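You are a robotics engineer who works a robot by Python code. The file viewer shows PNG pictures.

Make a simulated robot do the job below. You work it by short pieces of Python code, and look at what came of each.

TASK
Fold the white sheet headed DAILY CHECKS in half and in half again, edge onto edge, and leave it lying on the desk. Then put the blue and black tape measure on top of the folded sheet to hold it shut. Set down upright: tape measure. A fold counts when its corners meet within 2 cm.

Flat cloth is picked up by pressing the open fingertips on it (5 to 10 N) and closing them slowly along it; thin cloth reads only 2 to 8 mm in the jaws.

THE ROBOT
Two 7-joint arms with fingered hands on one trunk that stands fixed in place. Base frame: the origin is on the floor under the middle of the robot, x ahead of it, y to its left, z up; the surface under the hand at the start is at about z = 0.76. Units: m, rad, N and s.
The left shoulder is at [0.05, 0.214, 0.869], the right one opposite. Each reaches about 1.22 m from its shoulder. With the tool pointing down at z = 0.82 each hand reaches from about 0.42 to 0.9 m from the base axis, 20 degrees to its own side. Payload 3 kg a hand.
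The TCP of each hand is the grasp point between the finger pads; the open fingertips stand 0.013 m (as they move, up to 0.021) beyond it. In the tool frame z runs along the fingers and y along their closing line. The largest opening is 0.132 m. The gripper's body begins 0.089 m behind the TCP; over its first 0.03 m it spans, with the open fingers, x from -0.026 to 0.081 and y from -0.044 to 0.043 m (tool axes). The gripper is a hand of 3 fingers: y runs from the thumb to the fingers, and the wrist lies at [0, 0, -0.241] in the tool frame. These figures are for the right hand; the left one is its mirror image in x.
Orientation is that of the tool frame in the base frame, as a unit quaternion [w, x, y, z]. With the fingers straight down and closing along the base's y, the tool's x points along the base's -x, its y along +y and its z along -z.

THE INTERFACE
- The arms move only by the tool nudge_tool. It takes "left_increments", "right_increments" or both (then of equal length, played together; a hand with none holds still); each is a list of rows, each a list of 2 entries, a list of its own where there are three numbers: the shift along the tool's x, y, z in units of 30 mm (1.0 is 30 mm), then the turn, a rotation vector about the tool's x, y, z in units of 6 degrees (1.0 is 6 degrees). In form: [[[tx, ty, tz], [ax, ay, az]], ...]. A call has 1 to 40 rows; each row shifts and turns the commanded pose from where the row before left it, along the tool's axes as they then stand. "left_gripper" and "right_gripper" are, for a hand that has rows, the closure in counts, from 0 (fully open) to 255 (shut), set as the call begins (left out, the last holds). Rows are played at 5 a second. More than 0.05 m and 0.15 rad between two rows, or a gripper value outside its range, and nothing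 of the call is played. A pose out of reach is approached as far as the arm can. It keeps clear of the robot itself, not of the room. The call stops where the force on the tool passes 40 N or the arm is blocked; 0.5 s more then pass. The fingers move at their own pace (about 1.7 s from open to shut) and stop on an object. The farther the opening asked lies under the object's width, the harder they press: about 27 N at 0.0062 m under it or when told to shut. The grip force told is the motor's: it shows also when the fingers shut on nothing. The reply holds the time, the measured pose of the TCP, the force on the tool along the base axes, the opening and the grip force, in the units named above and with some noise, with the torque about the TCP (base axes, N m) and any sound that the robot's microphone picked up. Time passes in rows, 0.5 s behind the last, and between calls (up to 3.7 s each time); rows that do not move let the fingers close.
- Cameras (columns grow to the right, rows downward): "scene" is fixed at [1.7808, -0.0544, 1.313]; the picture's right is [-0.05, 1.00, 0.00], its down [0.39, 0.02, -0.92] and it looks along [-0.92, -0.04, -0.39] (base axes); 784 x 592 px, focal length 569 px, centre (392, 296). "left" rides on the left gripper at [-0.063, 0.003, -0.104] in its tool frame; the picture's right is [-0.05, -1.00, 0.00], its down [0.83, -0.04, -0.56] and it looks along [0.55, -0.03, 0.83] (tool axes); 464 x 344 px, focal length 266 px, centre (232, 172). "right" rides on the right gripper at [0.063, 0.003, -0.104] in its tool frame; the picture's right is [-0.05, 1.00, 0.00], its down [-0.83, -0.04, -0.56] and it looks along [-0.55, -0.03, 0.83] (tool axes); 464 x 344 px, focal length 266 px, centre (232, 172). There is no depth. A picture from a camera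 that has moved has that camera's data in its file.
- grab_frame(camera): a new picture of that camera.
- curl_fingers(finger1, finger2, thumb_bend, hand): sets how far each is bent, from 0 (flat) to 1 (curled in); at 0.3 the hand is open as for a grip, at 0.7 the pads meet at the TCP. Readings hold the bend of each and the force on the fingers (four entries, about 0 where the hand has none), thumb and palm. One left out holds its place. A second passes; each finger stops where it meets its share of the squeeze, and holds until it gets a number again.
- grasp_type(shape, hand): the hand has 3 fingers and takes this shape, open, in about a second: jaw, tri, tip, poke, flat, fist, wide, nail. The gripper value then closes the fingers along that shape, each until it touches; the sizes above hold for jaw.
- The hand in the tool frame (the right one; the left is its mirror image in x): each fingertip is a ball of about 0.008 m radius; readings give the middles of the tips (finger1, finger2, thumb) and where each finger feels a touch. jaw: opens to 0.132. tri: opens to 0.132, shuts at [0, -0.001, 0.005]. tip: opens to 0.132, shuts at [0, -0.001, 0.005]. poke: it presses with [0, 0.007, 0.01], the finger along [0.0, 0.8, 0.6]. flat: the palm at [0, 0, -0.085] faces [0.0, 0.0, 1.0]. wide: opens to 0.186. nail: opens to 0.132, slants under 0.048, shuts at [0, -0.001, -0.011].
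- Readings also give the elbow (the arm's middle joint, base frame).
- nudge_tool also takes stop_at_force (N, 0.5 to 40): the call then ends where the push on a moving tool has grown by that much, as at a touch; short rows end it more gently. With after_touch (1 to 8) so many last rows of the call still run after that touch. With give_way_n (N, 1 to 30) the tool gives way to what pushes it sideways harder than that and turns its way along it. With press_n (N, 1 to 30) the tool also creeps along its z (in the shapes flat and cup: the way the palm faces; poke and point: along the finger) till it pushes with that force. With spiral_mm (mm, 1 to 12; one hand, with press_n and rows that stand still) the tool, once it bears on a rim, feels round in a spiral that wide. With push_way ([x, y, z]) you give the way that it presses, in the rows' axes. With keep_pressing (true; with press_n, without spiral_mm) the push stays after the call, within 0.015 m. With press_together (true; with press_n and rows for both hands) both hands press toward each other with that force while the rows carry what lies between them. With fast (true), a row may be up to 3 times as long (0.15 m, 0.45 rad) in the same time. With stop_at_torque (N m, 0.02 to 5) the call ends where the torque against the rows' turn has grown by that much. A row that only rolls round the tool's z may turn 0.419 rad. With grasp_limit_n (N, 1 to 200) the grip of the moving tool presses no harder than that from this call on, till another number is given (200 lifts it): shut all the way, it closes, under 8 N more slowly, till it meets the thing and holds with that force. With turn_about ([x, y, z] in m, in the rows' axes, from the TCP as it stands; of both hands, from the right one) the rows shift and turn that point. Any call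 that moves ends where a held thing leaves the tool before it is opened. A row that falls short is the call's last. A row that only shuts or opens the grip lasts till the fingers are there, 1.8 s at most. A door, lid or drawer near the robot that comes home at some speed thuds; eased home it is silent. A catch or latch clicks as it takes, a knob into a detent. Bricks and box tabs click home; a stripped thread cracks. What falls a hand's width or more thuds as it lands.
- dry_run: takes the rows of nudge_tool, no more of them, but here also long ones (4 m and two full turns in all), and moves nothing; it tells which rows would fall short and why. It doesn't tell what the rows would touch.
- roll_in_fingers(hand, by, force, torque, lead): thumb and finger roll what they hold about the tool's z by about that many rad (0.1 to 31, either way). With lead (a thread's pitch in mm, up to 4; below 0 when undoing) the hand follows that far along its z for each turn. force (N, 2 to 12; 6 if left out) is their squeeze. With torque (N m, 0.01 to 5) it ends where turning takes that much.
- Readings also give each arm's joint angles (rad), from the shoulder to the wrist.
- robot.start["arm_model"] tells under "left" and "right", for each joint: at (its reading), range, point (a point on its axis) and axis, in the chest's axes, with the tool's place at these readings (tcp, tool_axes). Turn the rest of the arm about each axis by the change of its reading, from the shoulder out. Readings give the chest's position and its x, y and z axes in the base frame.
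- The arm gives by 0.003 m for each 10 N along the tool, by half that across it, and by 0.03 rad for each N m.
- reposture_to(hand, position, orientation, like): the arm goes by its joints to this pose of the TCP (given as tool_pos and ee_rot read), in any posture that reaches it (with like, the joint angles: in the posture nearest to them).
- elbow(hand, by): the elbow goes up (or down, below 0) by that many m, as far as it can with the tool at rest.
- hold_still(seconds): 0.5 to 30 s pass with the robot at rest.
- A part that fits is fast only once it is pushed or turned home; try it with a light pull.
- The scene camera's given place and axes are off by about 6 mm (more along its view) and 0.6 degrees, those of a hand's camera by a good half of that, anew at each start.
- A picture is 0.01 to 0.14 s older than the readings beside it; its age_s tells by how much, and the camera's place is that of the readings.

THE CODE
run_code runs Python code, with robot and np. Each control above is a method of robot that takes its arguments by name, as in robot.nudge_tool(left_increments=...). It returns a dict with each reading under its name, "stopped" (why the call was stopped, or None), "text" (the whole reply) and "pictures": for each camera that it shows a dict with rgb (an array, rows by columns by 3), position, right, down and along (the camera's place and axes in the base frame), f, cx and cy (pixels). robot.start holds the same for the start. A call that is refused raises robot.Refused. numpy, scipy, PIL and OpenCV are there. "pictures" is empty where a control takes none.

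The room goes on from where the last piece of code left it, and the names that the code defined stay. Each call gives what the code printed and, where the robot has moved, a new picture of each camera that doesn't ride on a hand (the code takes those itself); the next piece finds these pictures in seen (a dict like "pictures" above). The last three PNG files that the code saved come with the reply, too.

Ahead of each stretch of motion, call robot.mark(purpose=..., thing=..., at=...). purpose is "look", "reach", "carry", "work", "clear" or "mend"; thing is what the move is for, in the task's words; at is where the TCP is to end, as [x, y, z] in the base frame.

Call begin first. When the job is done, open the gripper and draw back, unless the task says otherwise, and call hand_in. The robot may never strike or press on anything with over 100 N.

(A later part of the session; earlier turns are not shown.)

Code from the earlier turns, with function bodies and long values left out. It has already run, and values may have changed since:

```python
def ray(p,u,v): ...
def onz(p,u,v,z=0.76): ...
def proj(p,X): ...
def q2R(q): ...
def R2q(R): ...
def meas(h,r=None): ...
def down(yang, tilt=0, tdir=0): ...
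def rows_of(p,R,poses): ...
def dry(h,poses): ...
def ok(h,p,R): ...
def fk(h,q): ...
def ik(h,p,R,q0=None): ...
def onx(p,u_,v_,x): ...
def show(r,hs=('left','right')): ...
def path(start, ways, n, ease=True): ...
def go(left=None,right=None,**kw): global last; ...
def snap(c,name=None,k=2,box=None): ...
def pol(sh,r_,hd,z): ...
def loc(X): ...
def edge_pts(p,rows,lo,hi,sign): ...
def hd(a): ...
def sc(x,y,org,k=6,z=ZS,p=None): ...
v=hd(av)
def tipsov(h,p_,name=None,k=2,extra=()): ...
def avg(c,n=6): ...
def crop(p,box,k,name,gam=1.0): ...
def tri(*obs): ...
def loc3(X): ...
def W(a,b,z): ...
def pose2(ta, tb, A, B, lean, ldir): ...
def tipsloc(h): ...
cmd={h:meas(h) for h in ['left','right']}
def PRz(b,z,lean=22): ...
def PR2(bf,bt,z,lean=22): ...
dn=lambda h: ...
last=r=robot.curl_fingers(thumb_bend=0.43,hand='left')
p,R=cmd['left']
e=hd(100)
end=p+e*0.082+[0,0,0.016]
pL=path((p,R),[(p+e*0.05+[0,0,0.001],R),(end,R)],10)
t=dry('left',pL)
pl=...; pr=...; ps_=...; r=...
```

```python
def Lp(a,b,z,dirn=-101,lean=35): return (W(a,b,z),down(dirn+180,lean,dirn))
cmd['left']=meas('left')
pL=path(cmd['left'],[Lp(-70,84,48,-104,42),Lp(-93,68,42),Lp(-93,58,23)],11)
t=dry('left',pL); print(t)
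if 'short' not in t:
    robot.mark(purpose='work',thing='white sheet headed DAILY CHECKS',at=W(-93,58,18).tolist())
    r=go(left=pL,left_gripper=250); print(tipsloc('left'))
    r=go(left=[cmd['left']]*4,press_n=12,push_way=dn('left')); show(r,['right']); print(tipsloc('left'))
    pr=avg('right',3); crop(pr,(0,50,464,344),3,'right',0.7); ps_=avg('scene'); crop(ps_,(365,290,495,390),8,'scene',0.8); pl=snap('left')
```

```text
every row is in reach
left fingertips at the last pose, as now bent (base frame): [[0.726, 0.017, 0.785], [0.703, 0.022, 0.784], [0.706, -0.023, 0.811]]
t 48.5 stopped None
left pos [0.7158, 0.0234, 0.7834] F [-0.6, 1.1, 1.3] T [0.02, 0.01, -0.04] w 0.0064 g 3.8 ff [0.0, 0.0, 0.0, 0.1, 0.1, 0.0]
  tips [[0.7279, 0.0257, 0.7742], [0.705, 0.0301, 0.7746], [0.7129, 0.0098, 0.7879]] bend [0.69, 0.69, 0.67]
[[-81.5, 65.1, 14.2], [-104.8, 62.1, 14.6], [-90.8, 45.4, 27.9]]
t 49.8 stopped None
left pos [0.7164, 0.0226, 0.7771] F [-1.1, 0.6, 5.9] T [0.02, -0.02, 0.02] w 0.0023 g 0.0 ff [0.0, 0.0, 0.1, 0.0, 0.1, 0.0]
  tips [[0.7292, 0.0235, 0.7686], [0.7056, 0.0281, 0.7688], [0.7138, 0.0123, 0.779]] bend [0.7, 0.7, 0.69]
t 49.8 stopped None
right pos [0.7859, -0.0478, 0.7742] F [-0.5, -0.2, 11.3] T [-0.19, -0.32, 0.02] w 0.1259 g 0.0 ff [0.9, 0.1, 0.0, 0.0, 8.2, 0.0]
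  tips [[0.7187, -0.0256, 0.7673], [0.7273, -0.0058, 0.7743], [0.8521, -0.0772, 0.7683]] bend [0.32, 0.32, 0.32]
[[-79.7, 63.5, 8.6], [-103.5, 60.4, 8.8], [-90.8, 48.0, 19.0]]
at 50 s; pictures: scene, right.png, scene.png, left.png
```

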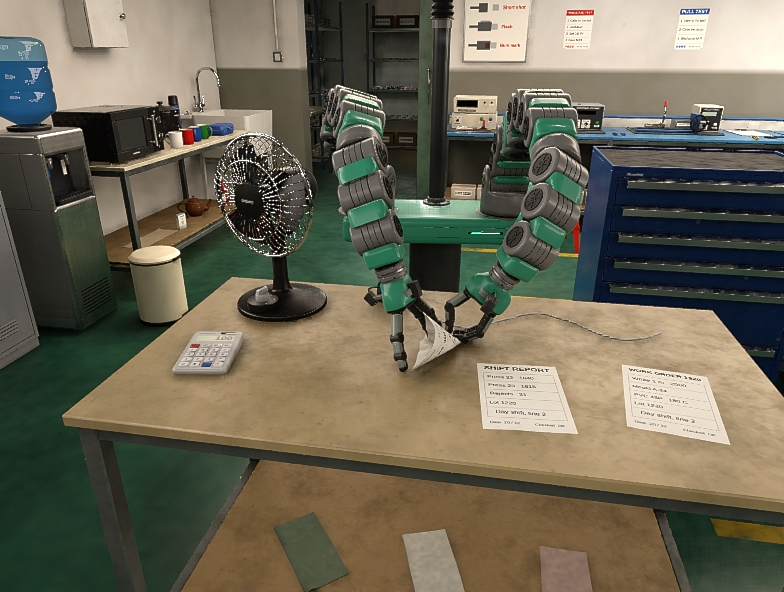

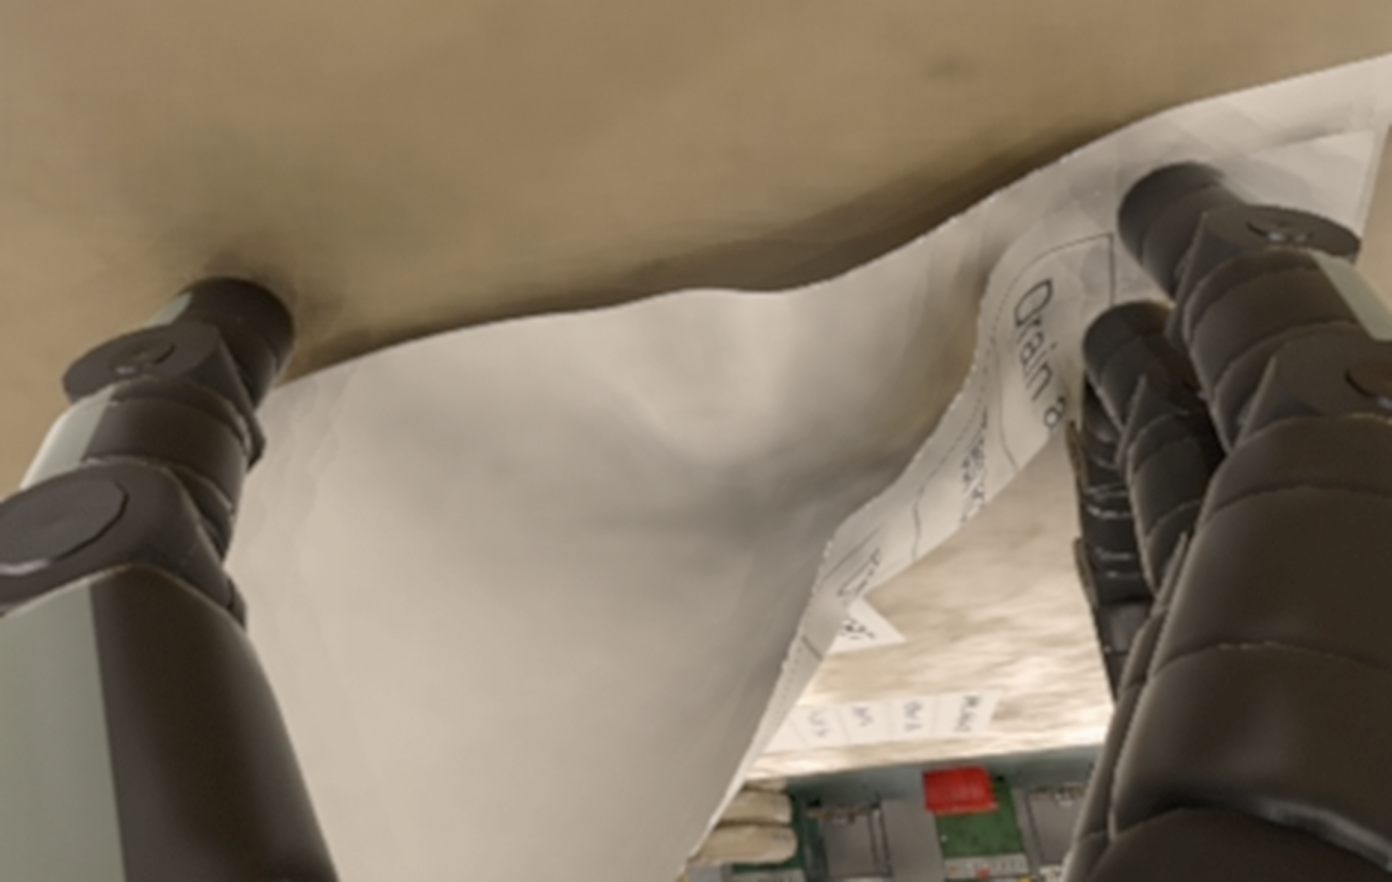

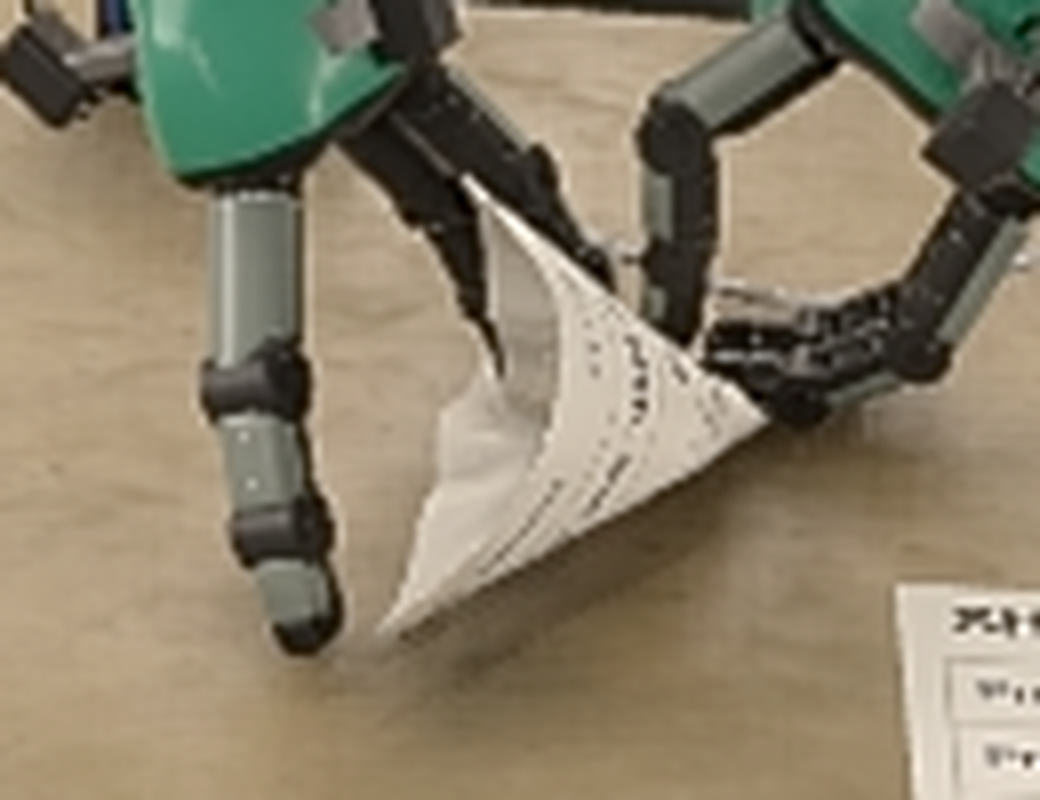

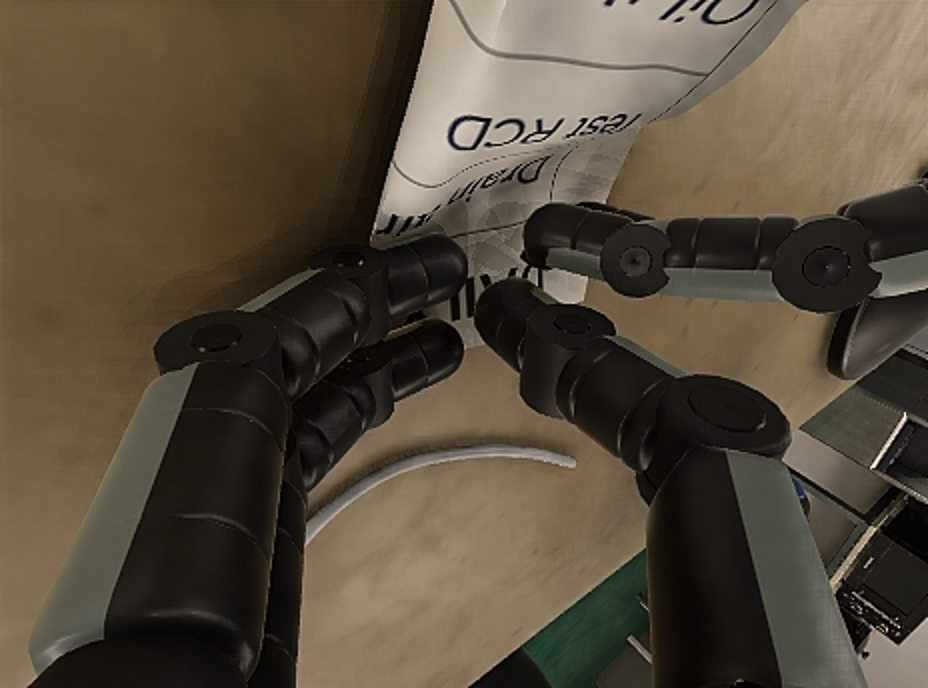

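```python
def Lq(a,b,z,yh,lean,ld): return (W(a,b,z),down(yh,lean,ld))
pL=path(cmd['left'],[Lp(-88,68,40),Lq(-45,88,66,84,28,-85),Lq(5,78,88,88,22,-65)],11)
t=dry('left',pL); print(t)
if 'short' not in t:
    robot.mark(purpose='reach',thing='white sheet headed DAILY CHECKS',at=pL[-1][0].tolist())
    r=go(left=pL,left_gripper=228); show(r,['right']); print(tipsloc('left'))
    pr=avg('right',3); crop(pr,(0,50,464,344),3,'right',0.7); ps_=avg('scene'); crop(ps_,(365,290,495,390),8,'scene',0.8); pl=snap('left')
```

```text
every row is in reach
left fingertips at the last pose, as now bent (base frame): [[0.826, 0.017, 0.841], [0.803, 0.017, 0.837], [0.813, 0.0, 0.846]]
t 52.7 stopped None
left pos [0.8141, 0.0129, 0.8464] F [-0.1, -0.7, -0.8] T [-0.02, -0.01, -0.02] w 0.0134 g 0.1 ff [0.0, 0.0, 0.0, 0.1, 0.1, 0.0]
  tips [[0.8276, 0.0247, 0.8372], [0.8046, 0.0254, 0.8353], [0.8139, -0.0031, 0.8485]] bend [0.66, 0.66, 0.66]
t 52.7 stopped None
right pos [0.7858, -0.0478, 0.7745] F [-0.8, -0.4, 11.7] T [-0.23, -0.28, 0.01] w 0.1275 g 0.0 ff [0.6, 0.1, 0.0, 0.0, 8.5, 0.0]
  tips [[0.7171, -0.0246, 0.7669], [0.7272, -0.0058, 0.7746], [0.852, -0.0772, 0.7686]] bend [0.32, 0.32, 0.32]
[[13.4, 95.5, 77.2], [-8.7, 89.0, 75.3], [9.2, 64.8, 88.5]]
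at 53 s; pictures: scene, right.png, scene.png, left.png
```

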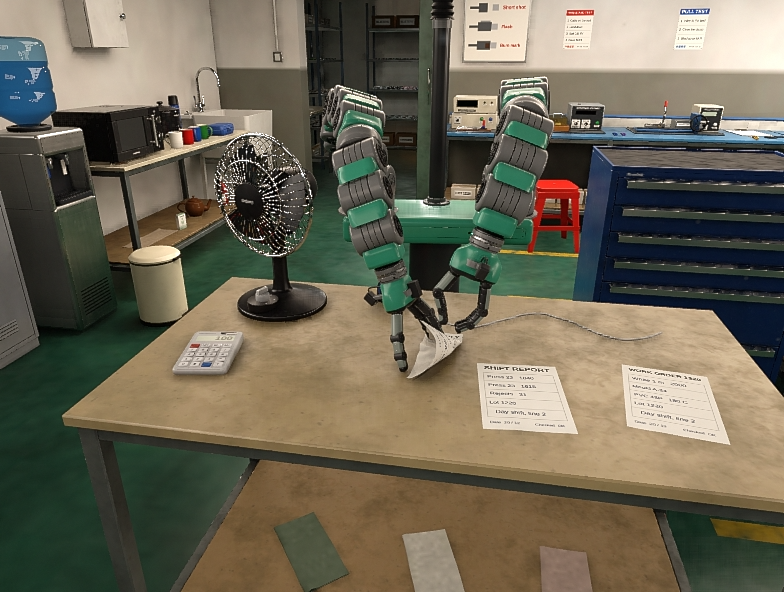

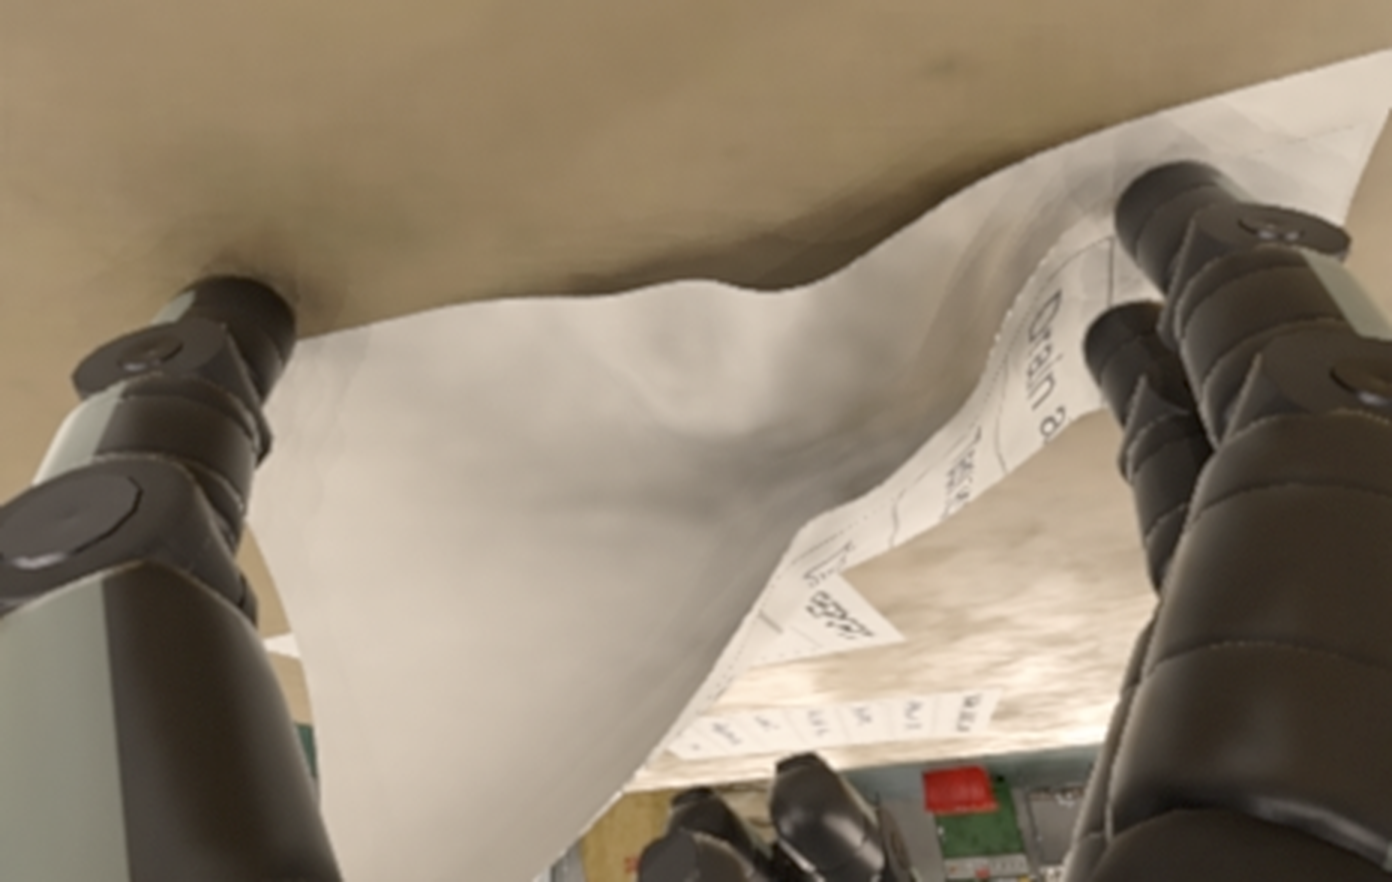

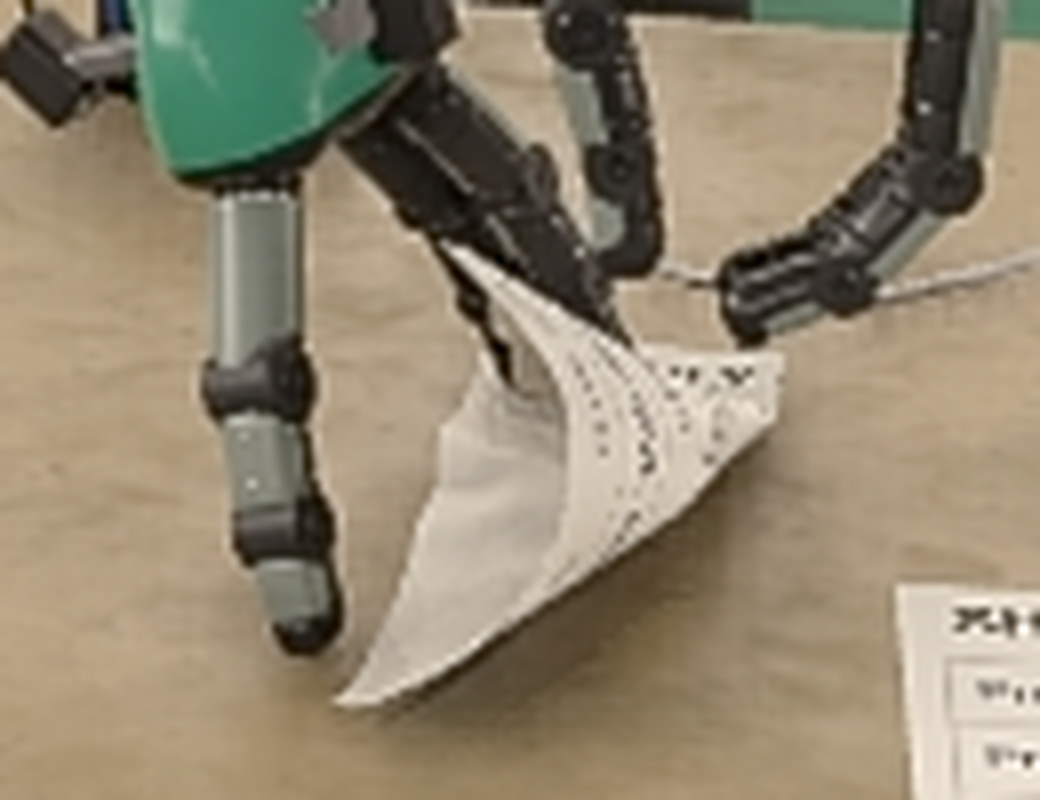

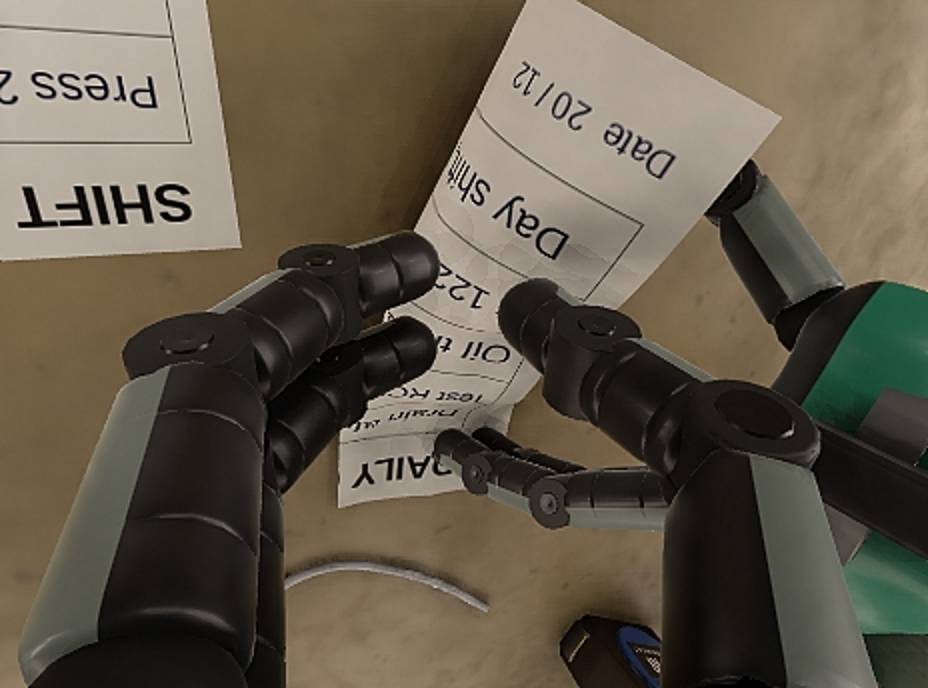

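```python
X,e=tri((ps_,365+437/8,290+240/8),(pl,782/2,118/2)); print('top footer corner',loc3(X),e)
X,e=tri((pr,808/3,50+522/3),(pl,527/2,362/2)); print('edge kink',loc3(X),e)
X,e=tri((ps_,365+783/8,290+355/8),(pl,340/2,507/2)); print('header fold',loc3(X),e)
print('low footer',loc3(onz(ps_,365+335/8,290+703/8,0.7607)))
for name,(x,y) in dict(D=(662,162),d12=(522,76),Day=(550,240),h=(480,182),fr=(643,222)).items():
    print(name,[loc3(onz(pl,x/2,y/2,z)).tolist() for z in (0.80,0.82,0.84)])
crop(ps_,(400,310,470,385),14,'scene',0.8)
```

```text
top footer corner [ 63.2  34.8 108.2] [array([0.7, 0.9]), array([5.3, 2. ])]
edge kink [-17.5  29.2  40.8] [array([2.7, 0.5]), array([ 0.5, -1.6])]
header fold [-108.    72.5    7. ] [array([-0.7, -0.3]), array([-1.9, -0.1])]
low footer [88.8 19.5  0.7]
D [[58.0, 4.7, 40.0], [55.0, 21.3, 60.0], [52.1, 37.9, 80.0]]
d12 [[65.4, 62.5, 40.0], [61.4, 71.4, 60.0], [57.5, 80.4, 80.0]]
Day [[23.9, 36.1, 40.0], [25.5, 48.5, 60.0], [27.0, 61.0, 80.0]]
h [[34.7, 65.6, 40.0], [34.8, 74.2, 60.0], [34.9, 82.7, 80.0]]
fr [[38.1, 2.9, 40.0], [37.8, 19.7, 60.0], [37.4, 36.6, 80.0]]
at 53 s; pictures: scene.png
```

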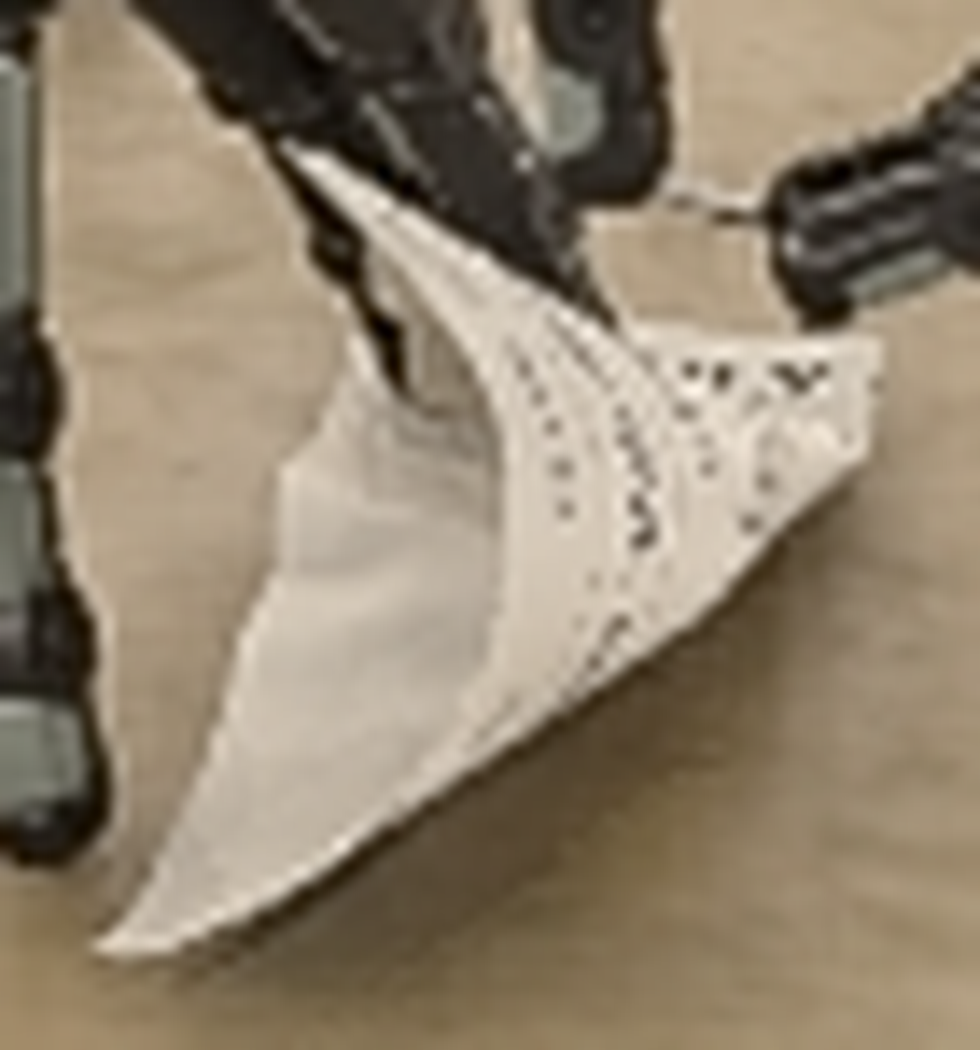

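```python
pL=path(cmd['left'],[Lq(22,72,80,85,22,-58),Lq(36,65,57,83,22,-52),Lq(46,60,38,82,22,-50),Lq(50,59,26,82,22,-50)],11)
t=dry('left',pL); print(t)
if 'short' not in t:
    robot.mark(purpose='work',thing='white sheet headed DAILY CHECKS',at=pL[-1][0].tolist())
    r=go(left=pL); show(r,['right']); print(tipsloc('left'))
    pr=avg('right',3); crop(pr,(0,50,464,344),3,'right',0.7); ps_=avg('scene'); crop(ps_,(375,300,485,395),9,'scene',0.8); pl=snap('left')
```

```text
every row is in reach
left fingertips at the last pose, as now bent (base frame): [[0.866, -0.012, 0.779], [0.842, -0.009, 0.774], [0.848, -0.039, 0.786]]
t 55.4 stopped None
left pos [0.8505, -0.0199, 0.7841] F [-0.8, -0.6, -1.1] T [0.01, 0.0, 0.0] w 0.0133 g 0.0 ff [0.0, 0.0, 0.0, 0.0, 0.0, 0.1]
  tips [[0.8658, -0.0086, 0.7774], [0.8433, -0.0058, 0.7731], [0.849, -0.0359, 0.7848]] bend [0.66, 0.66, 0.66]
t 55.4 stopped None
right pos [0.786, -0.0479, 0.7745] F [0.4, -0.5, 12.1] T [-0.11, -0.08, 0.11] w 0.1267 g 0.1 ff [0.3, 0.0, 0.1, 0.0, 6.9, 0.0]
  tips [[0.7173, -0.0248, 0.7671], [0.7274, -0.006, 0.7749], [0.8522, -0.0771, 0.7684]] bend [0.32, 0.32, 0.32]
[[60.1, 75.9, 17.4], [37.9, 71.4, 13.1], [52.7, 44.6, 24.8]]
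at 55 s; pictures: scene, right.png, scene.png, left.png
```

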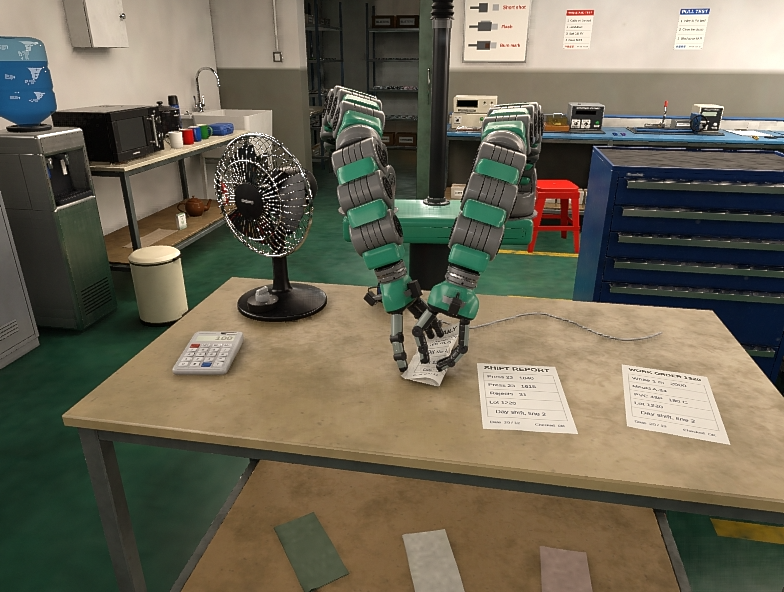

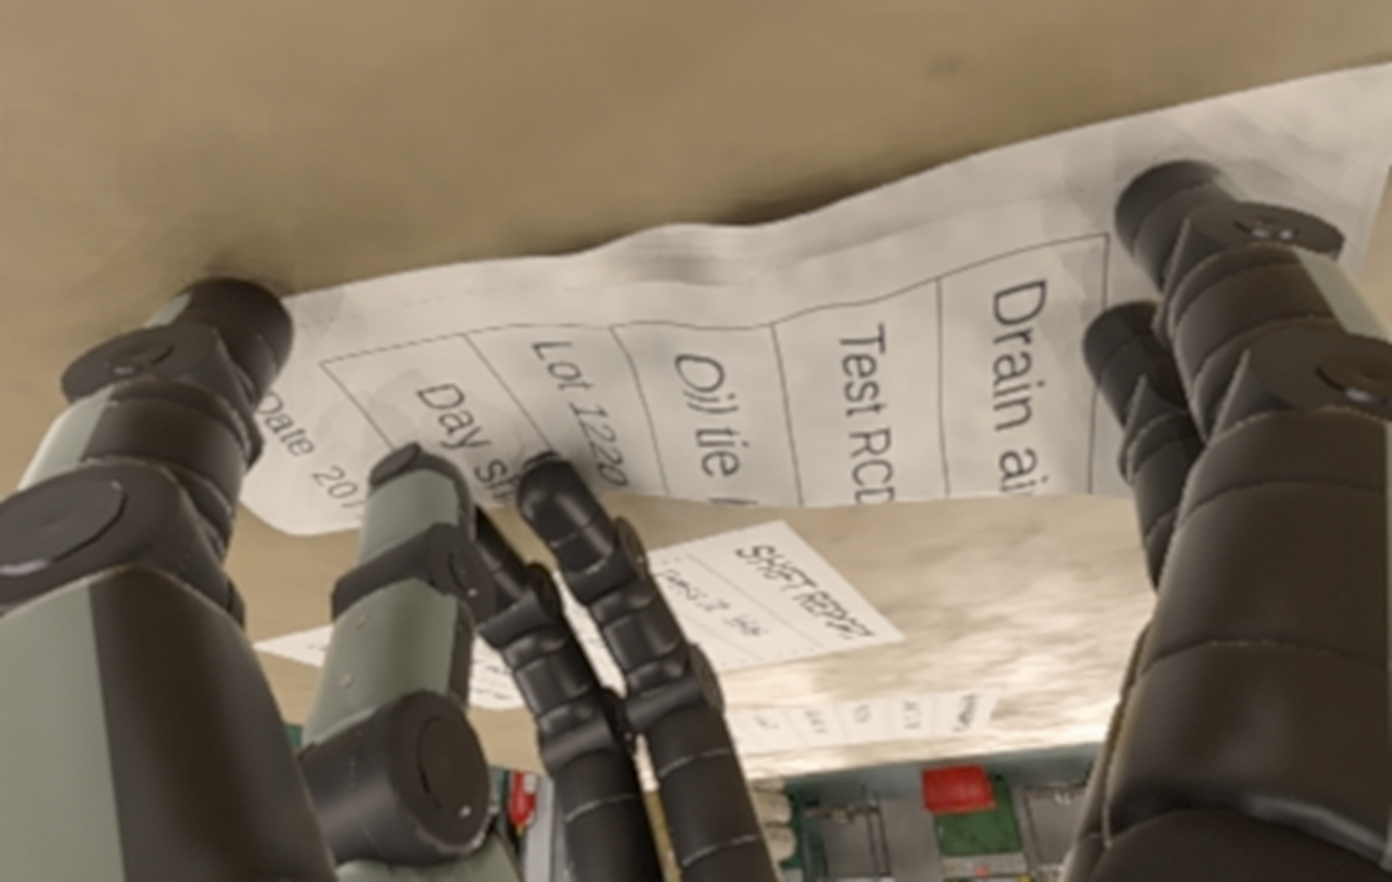

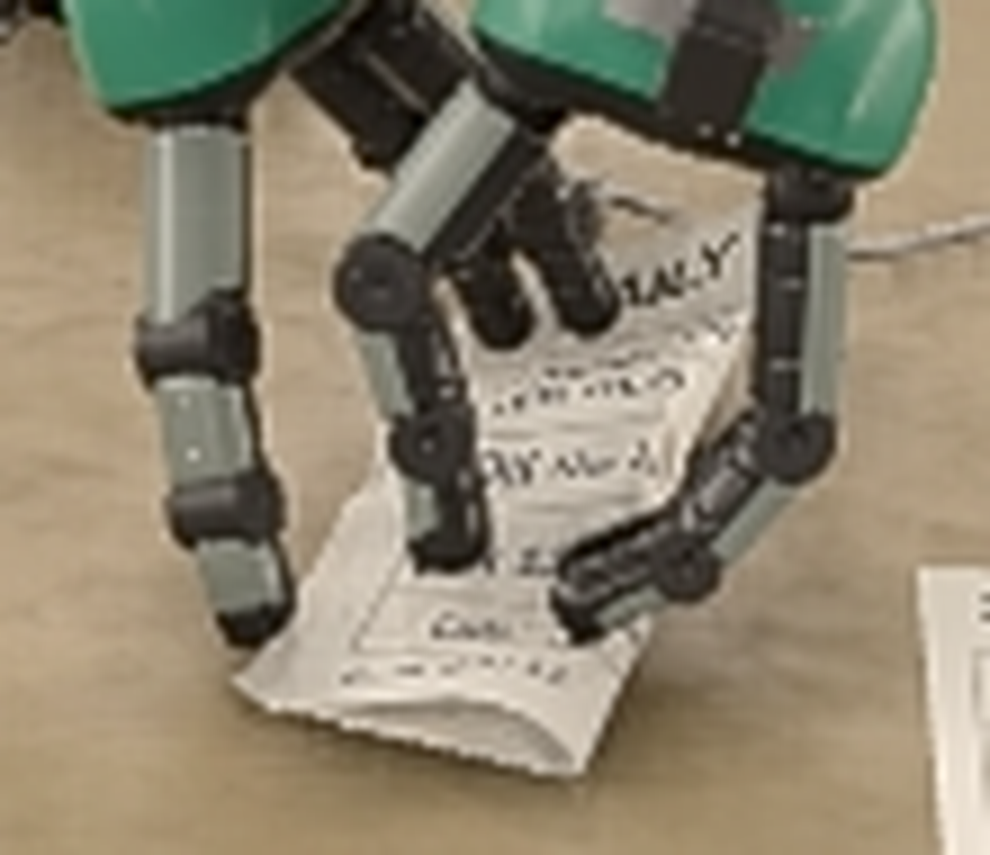

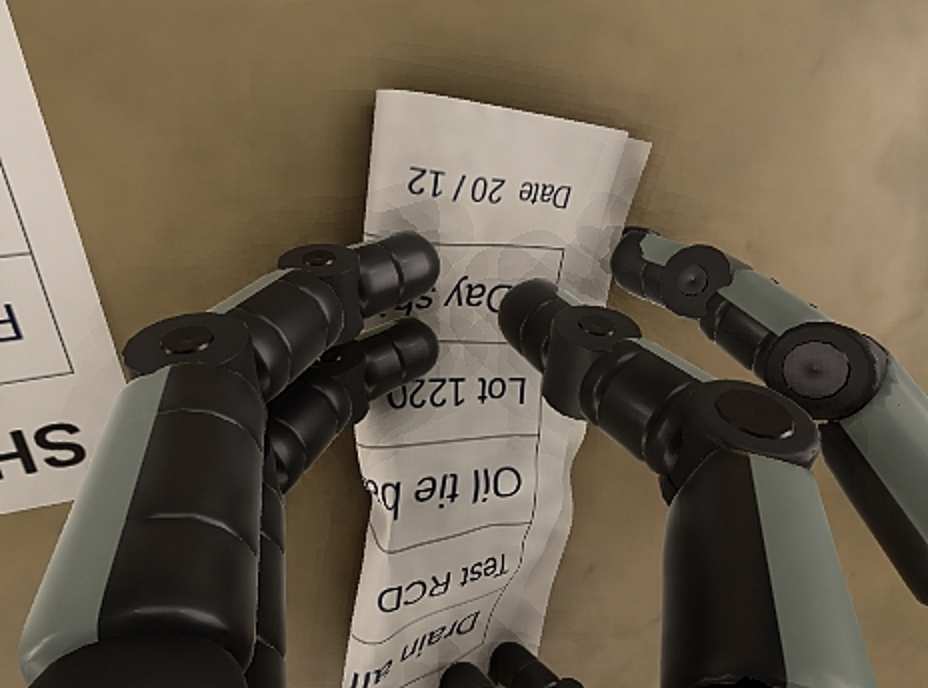

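```python
a,e=tri((ps_,375+232/9,300+683/9),(pl,652/2,142/2)); print('low corner',loc3(a),e)
b,e=tri((ps_,375+585/9,300+775/9),(pl,376/2,92/2)); print('fold end',loc3(b),e, np.linalg.norm(a-b))
a2=onz(ps_,375+232/9,300+683/9,0.762); b2=onz(ps_,375+585/9,300+775/9,0.762); print(loc3(a2),loc3(b2),np.linalg.norm(a2-b2))
print([loc3(onz(pl,x/2,y/2,0.763)).tolist() for x,y in [(652,142),(628,130),(376,92),(364,230),(355,430),(366,530),(345,680)]])
crop(ps_,(395,345,460,392),18,'scene',0.9)
```

```text
low corner [100.9  12.8   9.4] [array([0.5, 0.4]), array([2.2, 0.4])]
fold end [96.8 84.7  2.6] [array([-0.4, -0.1]), array([-1.5, -0. ])] 0.07232913083469969
[88.3  7.3  2. ] [95.9 85.1  2. ] 0.07818583481055391
[[102.0, 10.0, 3.0], [103.3, 18.0, 3.0], [96.9, 84.1, 3.0], [65.7, 82.4, 3.0], [12.3, 77.2, 3.0], [-19.3, 69.6, 3.0], [-74.6, 68.3, 3.0]]
at 55 s; pictures: scene.png
```

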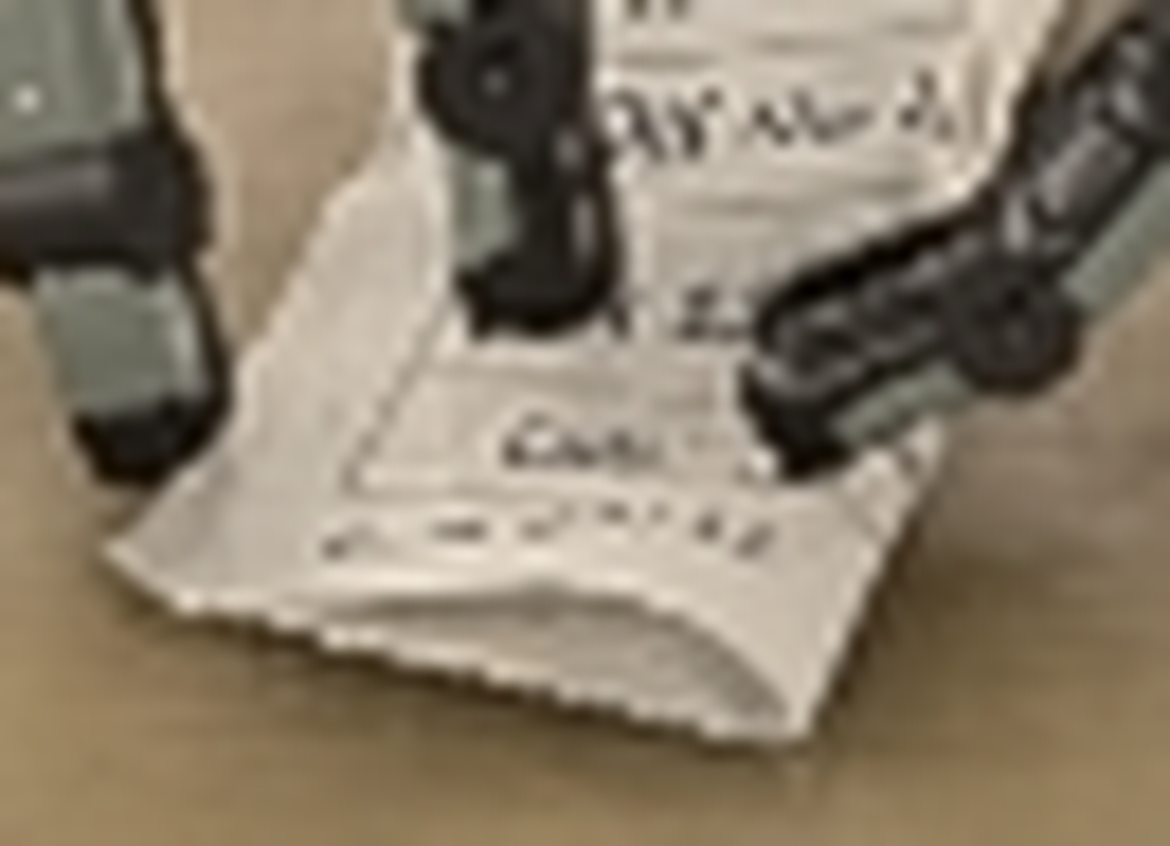

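```python
def Lf(a,b,z,yh,lean,ld=None):
    R=down(yh,lean,yh-180 if ld is None else ld); m=(np.array(last['left_fingertips'][0])+np.array(last['left_fingertips'][1]))/2
    return (W(a,b,z)-R@m,R)
pL=path(cmd['left'],[Lf(53,71.5,11.5,98,23)],5)
t=dry('left',pL); print(t)
if 'short' not in t:
    robot.mark(purpose='work',thing='white sheet headed DAILY CHECKS',at=pL[-1][0].tolist())
    r=go(left=pL); print(tipsloc('left'))
    r=go(left=[cmd['left']]*4,press_n=15,push_way=dn('left'),keep_pressing=True); show(r,['right']); print(tipsloc('left'))
    pr=avg('right',3); crop(pr,(0,50,464,344),3,'right',0.7); ps_=avg('scene'); crop(ps_,(375,300,485,395),9,'scene',0.8); pl=snap('left')
```

```text
every row is in reach
left fingertips at the last pose, as now bent (base frame): [[0.869, -0.01, 0.771], [0.845, -0.013, 0.772], [0.861, -0.039, 0.785]]
t 56.9 stopped None
left pos [0.8584, -0.0211, 0.7809] F [0.5, 0.2, 1.4] T [0.06, 0.01, 0.0] w 0.0133 g 0.1 ff [0.0, 0.1, 0.1, 0.0, 0.1, 0.0]
  tips [[0.8685, -0.0075, 0.7702], [0.8456, -0.0108, 0.7708], [0.8608, -0.0368, 0.7838]] bend [0.66, 0.66, 0.66]
[[62.4, 77.8, 10.2], [41.6, 67.4, 10.8], [64.2, 47.6, 23.8]]
t 58.3 stopped None
left pos [0.8592, -0.0201, 0.776] F [-2.0, 2.0, 15.2] T [0.1, 0.05, 0.01] w 0.0134 g 0.2 ff [0.0, 0.2, 0.1, 0.1, 0.0, 0.0]
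  tips [[0.8699, -0.0092, 0.7679], [0.8463, -0.0129, 0.768], [0.8616, -0.0358, 0.7789]] bend [0.69, 0.69, 0.66]
t 58.3 stopped None
right pos [0.7857, -0.0476, 0.7742] F [-0.8, 0.3, 11.6] T [-0.16, -0.28, 0.02] w 0.1256 g 0.7 ff [0.8, 0.1, 0.0, 0.1, 7.5, 0.1]
  tips [[0.7165, -0.0255, 0.7671], [0.7281, -0.0055, 0.7754], [0.8519, -0.077, 0.7683]] bend [0.32, 0.33, 0.32]
[[64.2, 76.6, 7.9], [43.0, 65.7, 8.0], [64.7, 48.8, 18.9]]
at 58 s; pictures: scene, right.png, scene.png, left.png
```

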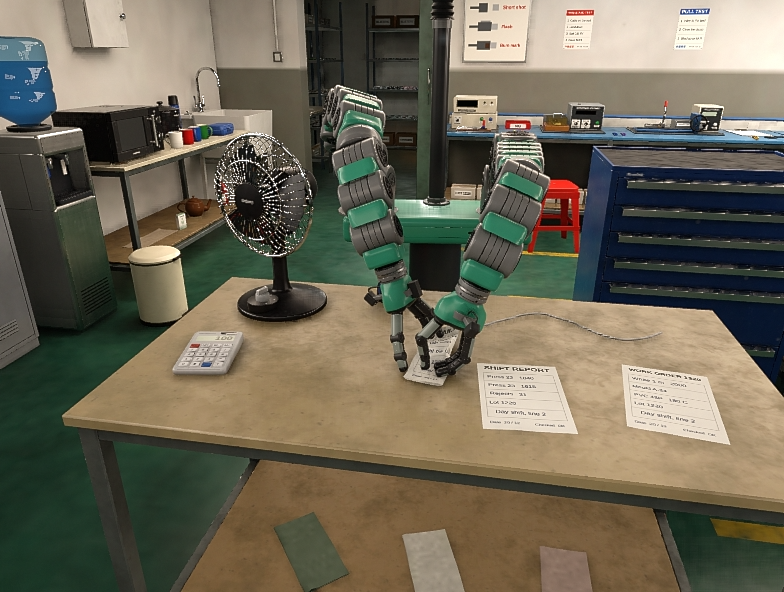

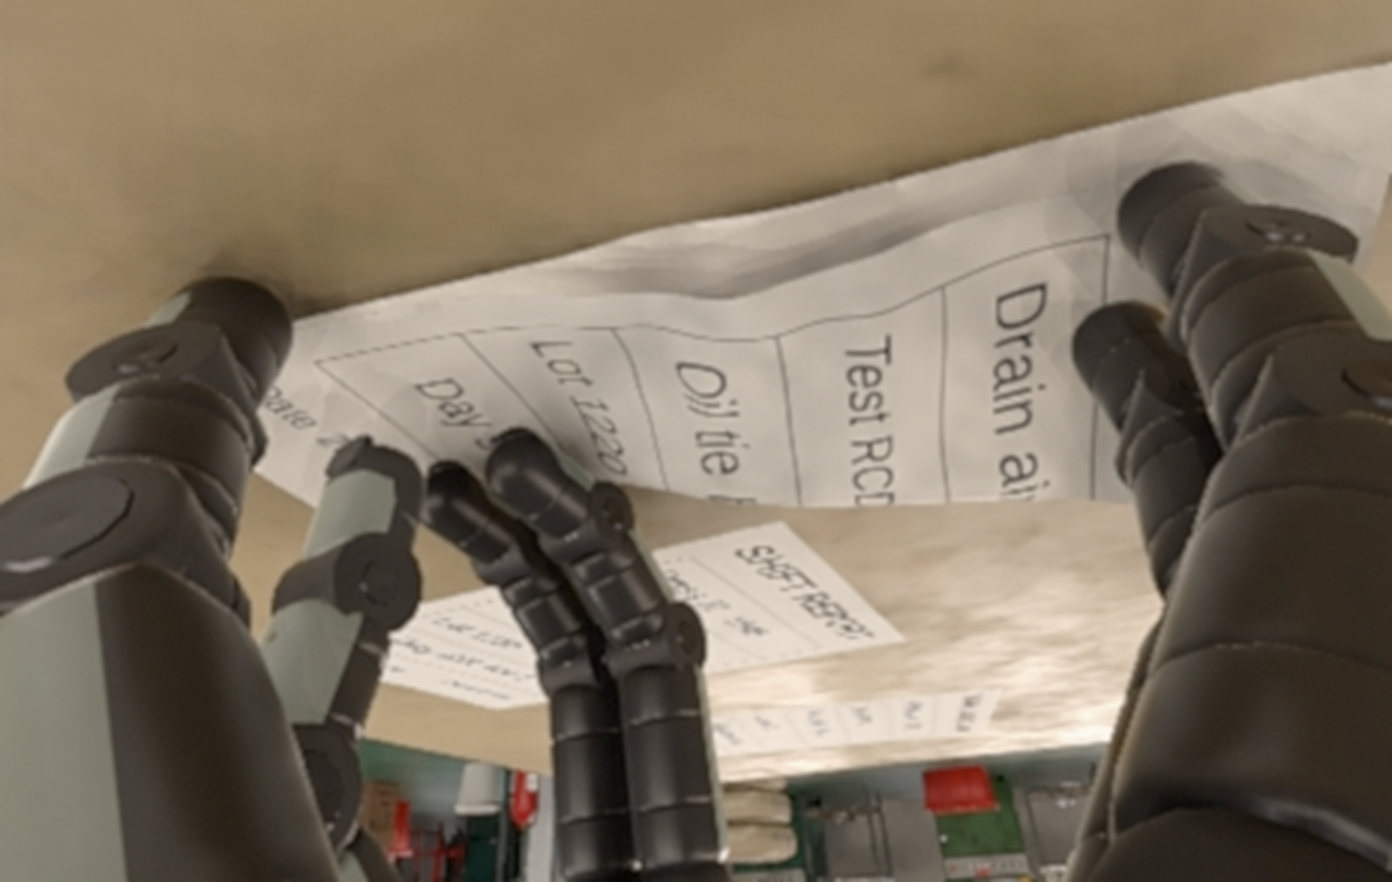

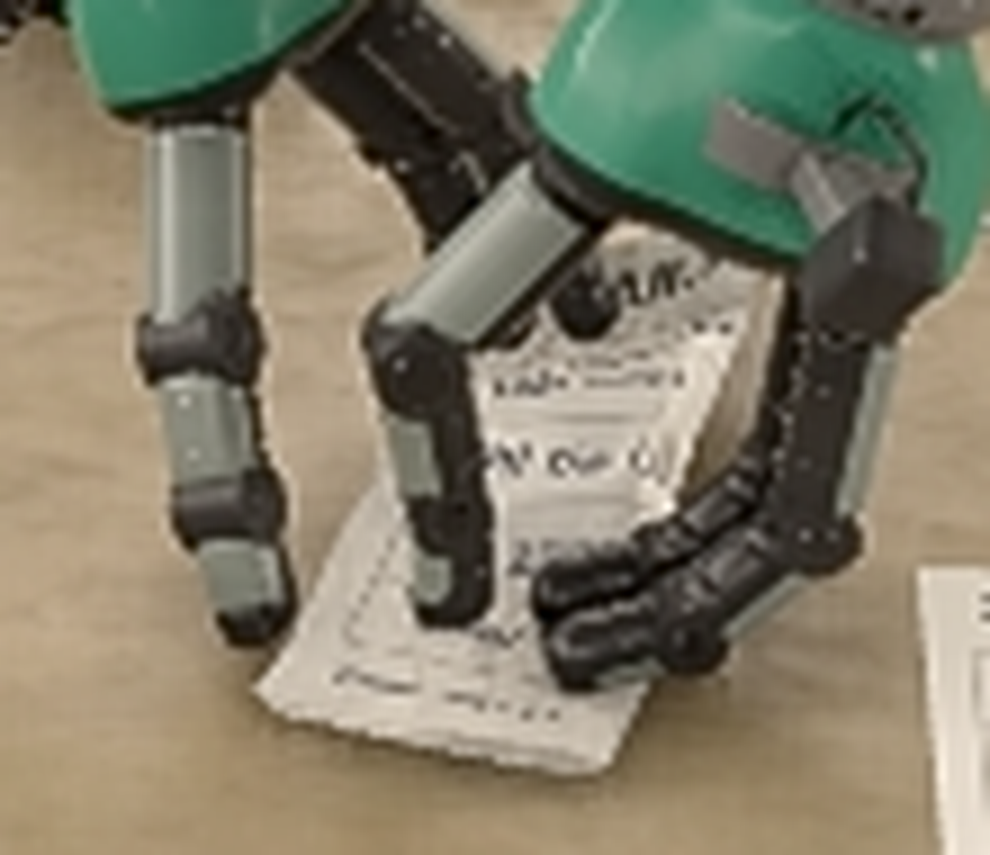

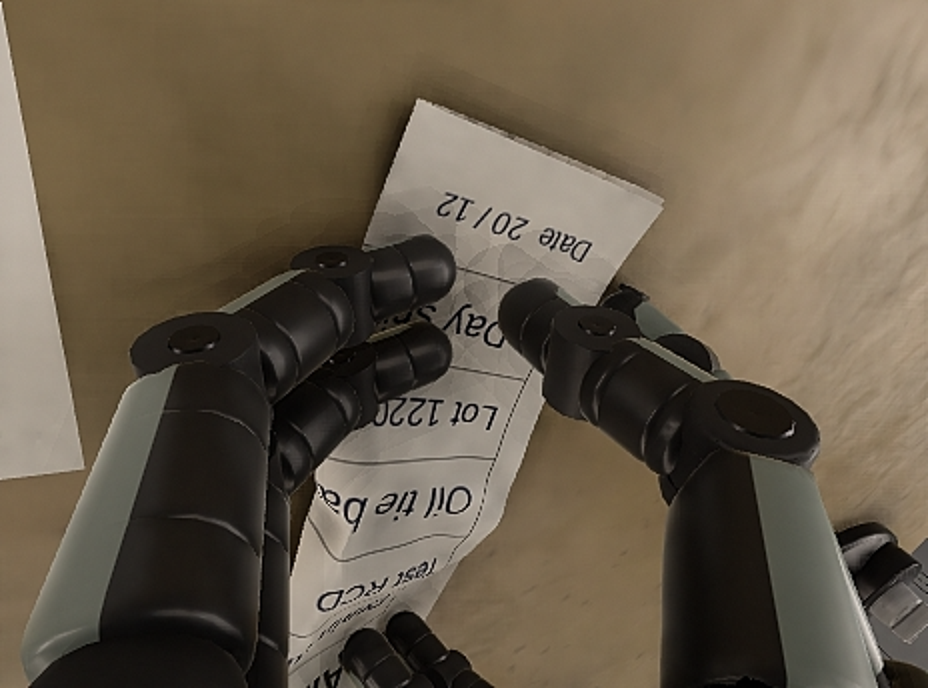

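```python
cmd['right']=meas('right'); p,R=cmd['right']
end=p-v*0.008+[0,0,0.0075]
robot.mark(purpose='work',thing='white sheet headed DAILY CHECKS',at=end.tolist())
r=go(right=path((p,R),[(p-v*0.002+[0,0,0.006],R),(end,R)],5)); show(r,['left']); print(tipsloc('right'))
pr=avg('right',3); crop(pr,(0,50,464,300),3,'right',0.7); ps_=avg('scene'); crop(ps_,(375,300,485,395),9,'scene',0.8); pl=snap('left')
```

```text
t 59.8 stopped None
right pos [0.783, -0.0557, 0.7764] F [-0.8, -0.8, -0.1] T [0.0, 0.03, 0.02] w 0.1273 g 0.1 ff [0.0, 0.0, 0.1, 0.1, 0.0, 0.0]
  tips [[0.7133, -0.0335, 0.7702], [0.723, -0.0141, 0.7784], [0.8492, -0.0847, 0.7699]] bend [0.31, 0.31, 0.31]
t 59.8 stopped None
left pos [0.8596, -0.0222, 0.7783] F [-0.4, -3.2, 17.3] T [-0.01, -0.04, 0.01] w 0.0127 g 0.2 ff [0.0, 0.0, 0.0, 0.1, 0.0, 0.0]
  tips [[0.8705, -0.0095, 0.7679], [0.8465, -0.0132, 0.7682], [0.862, -0.0379, 0.7812]] bend [0.66, 0.66, 0.66]
[[-76.8, 4.4, 10.2], [-73.7, 25.8, 18.4], [68.3, -1.6, 9.9]]
at 60 s; pictures: scene, right.png, scene.png, left.png
```

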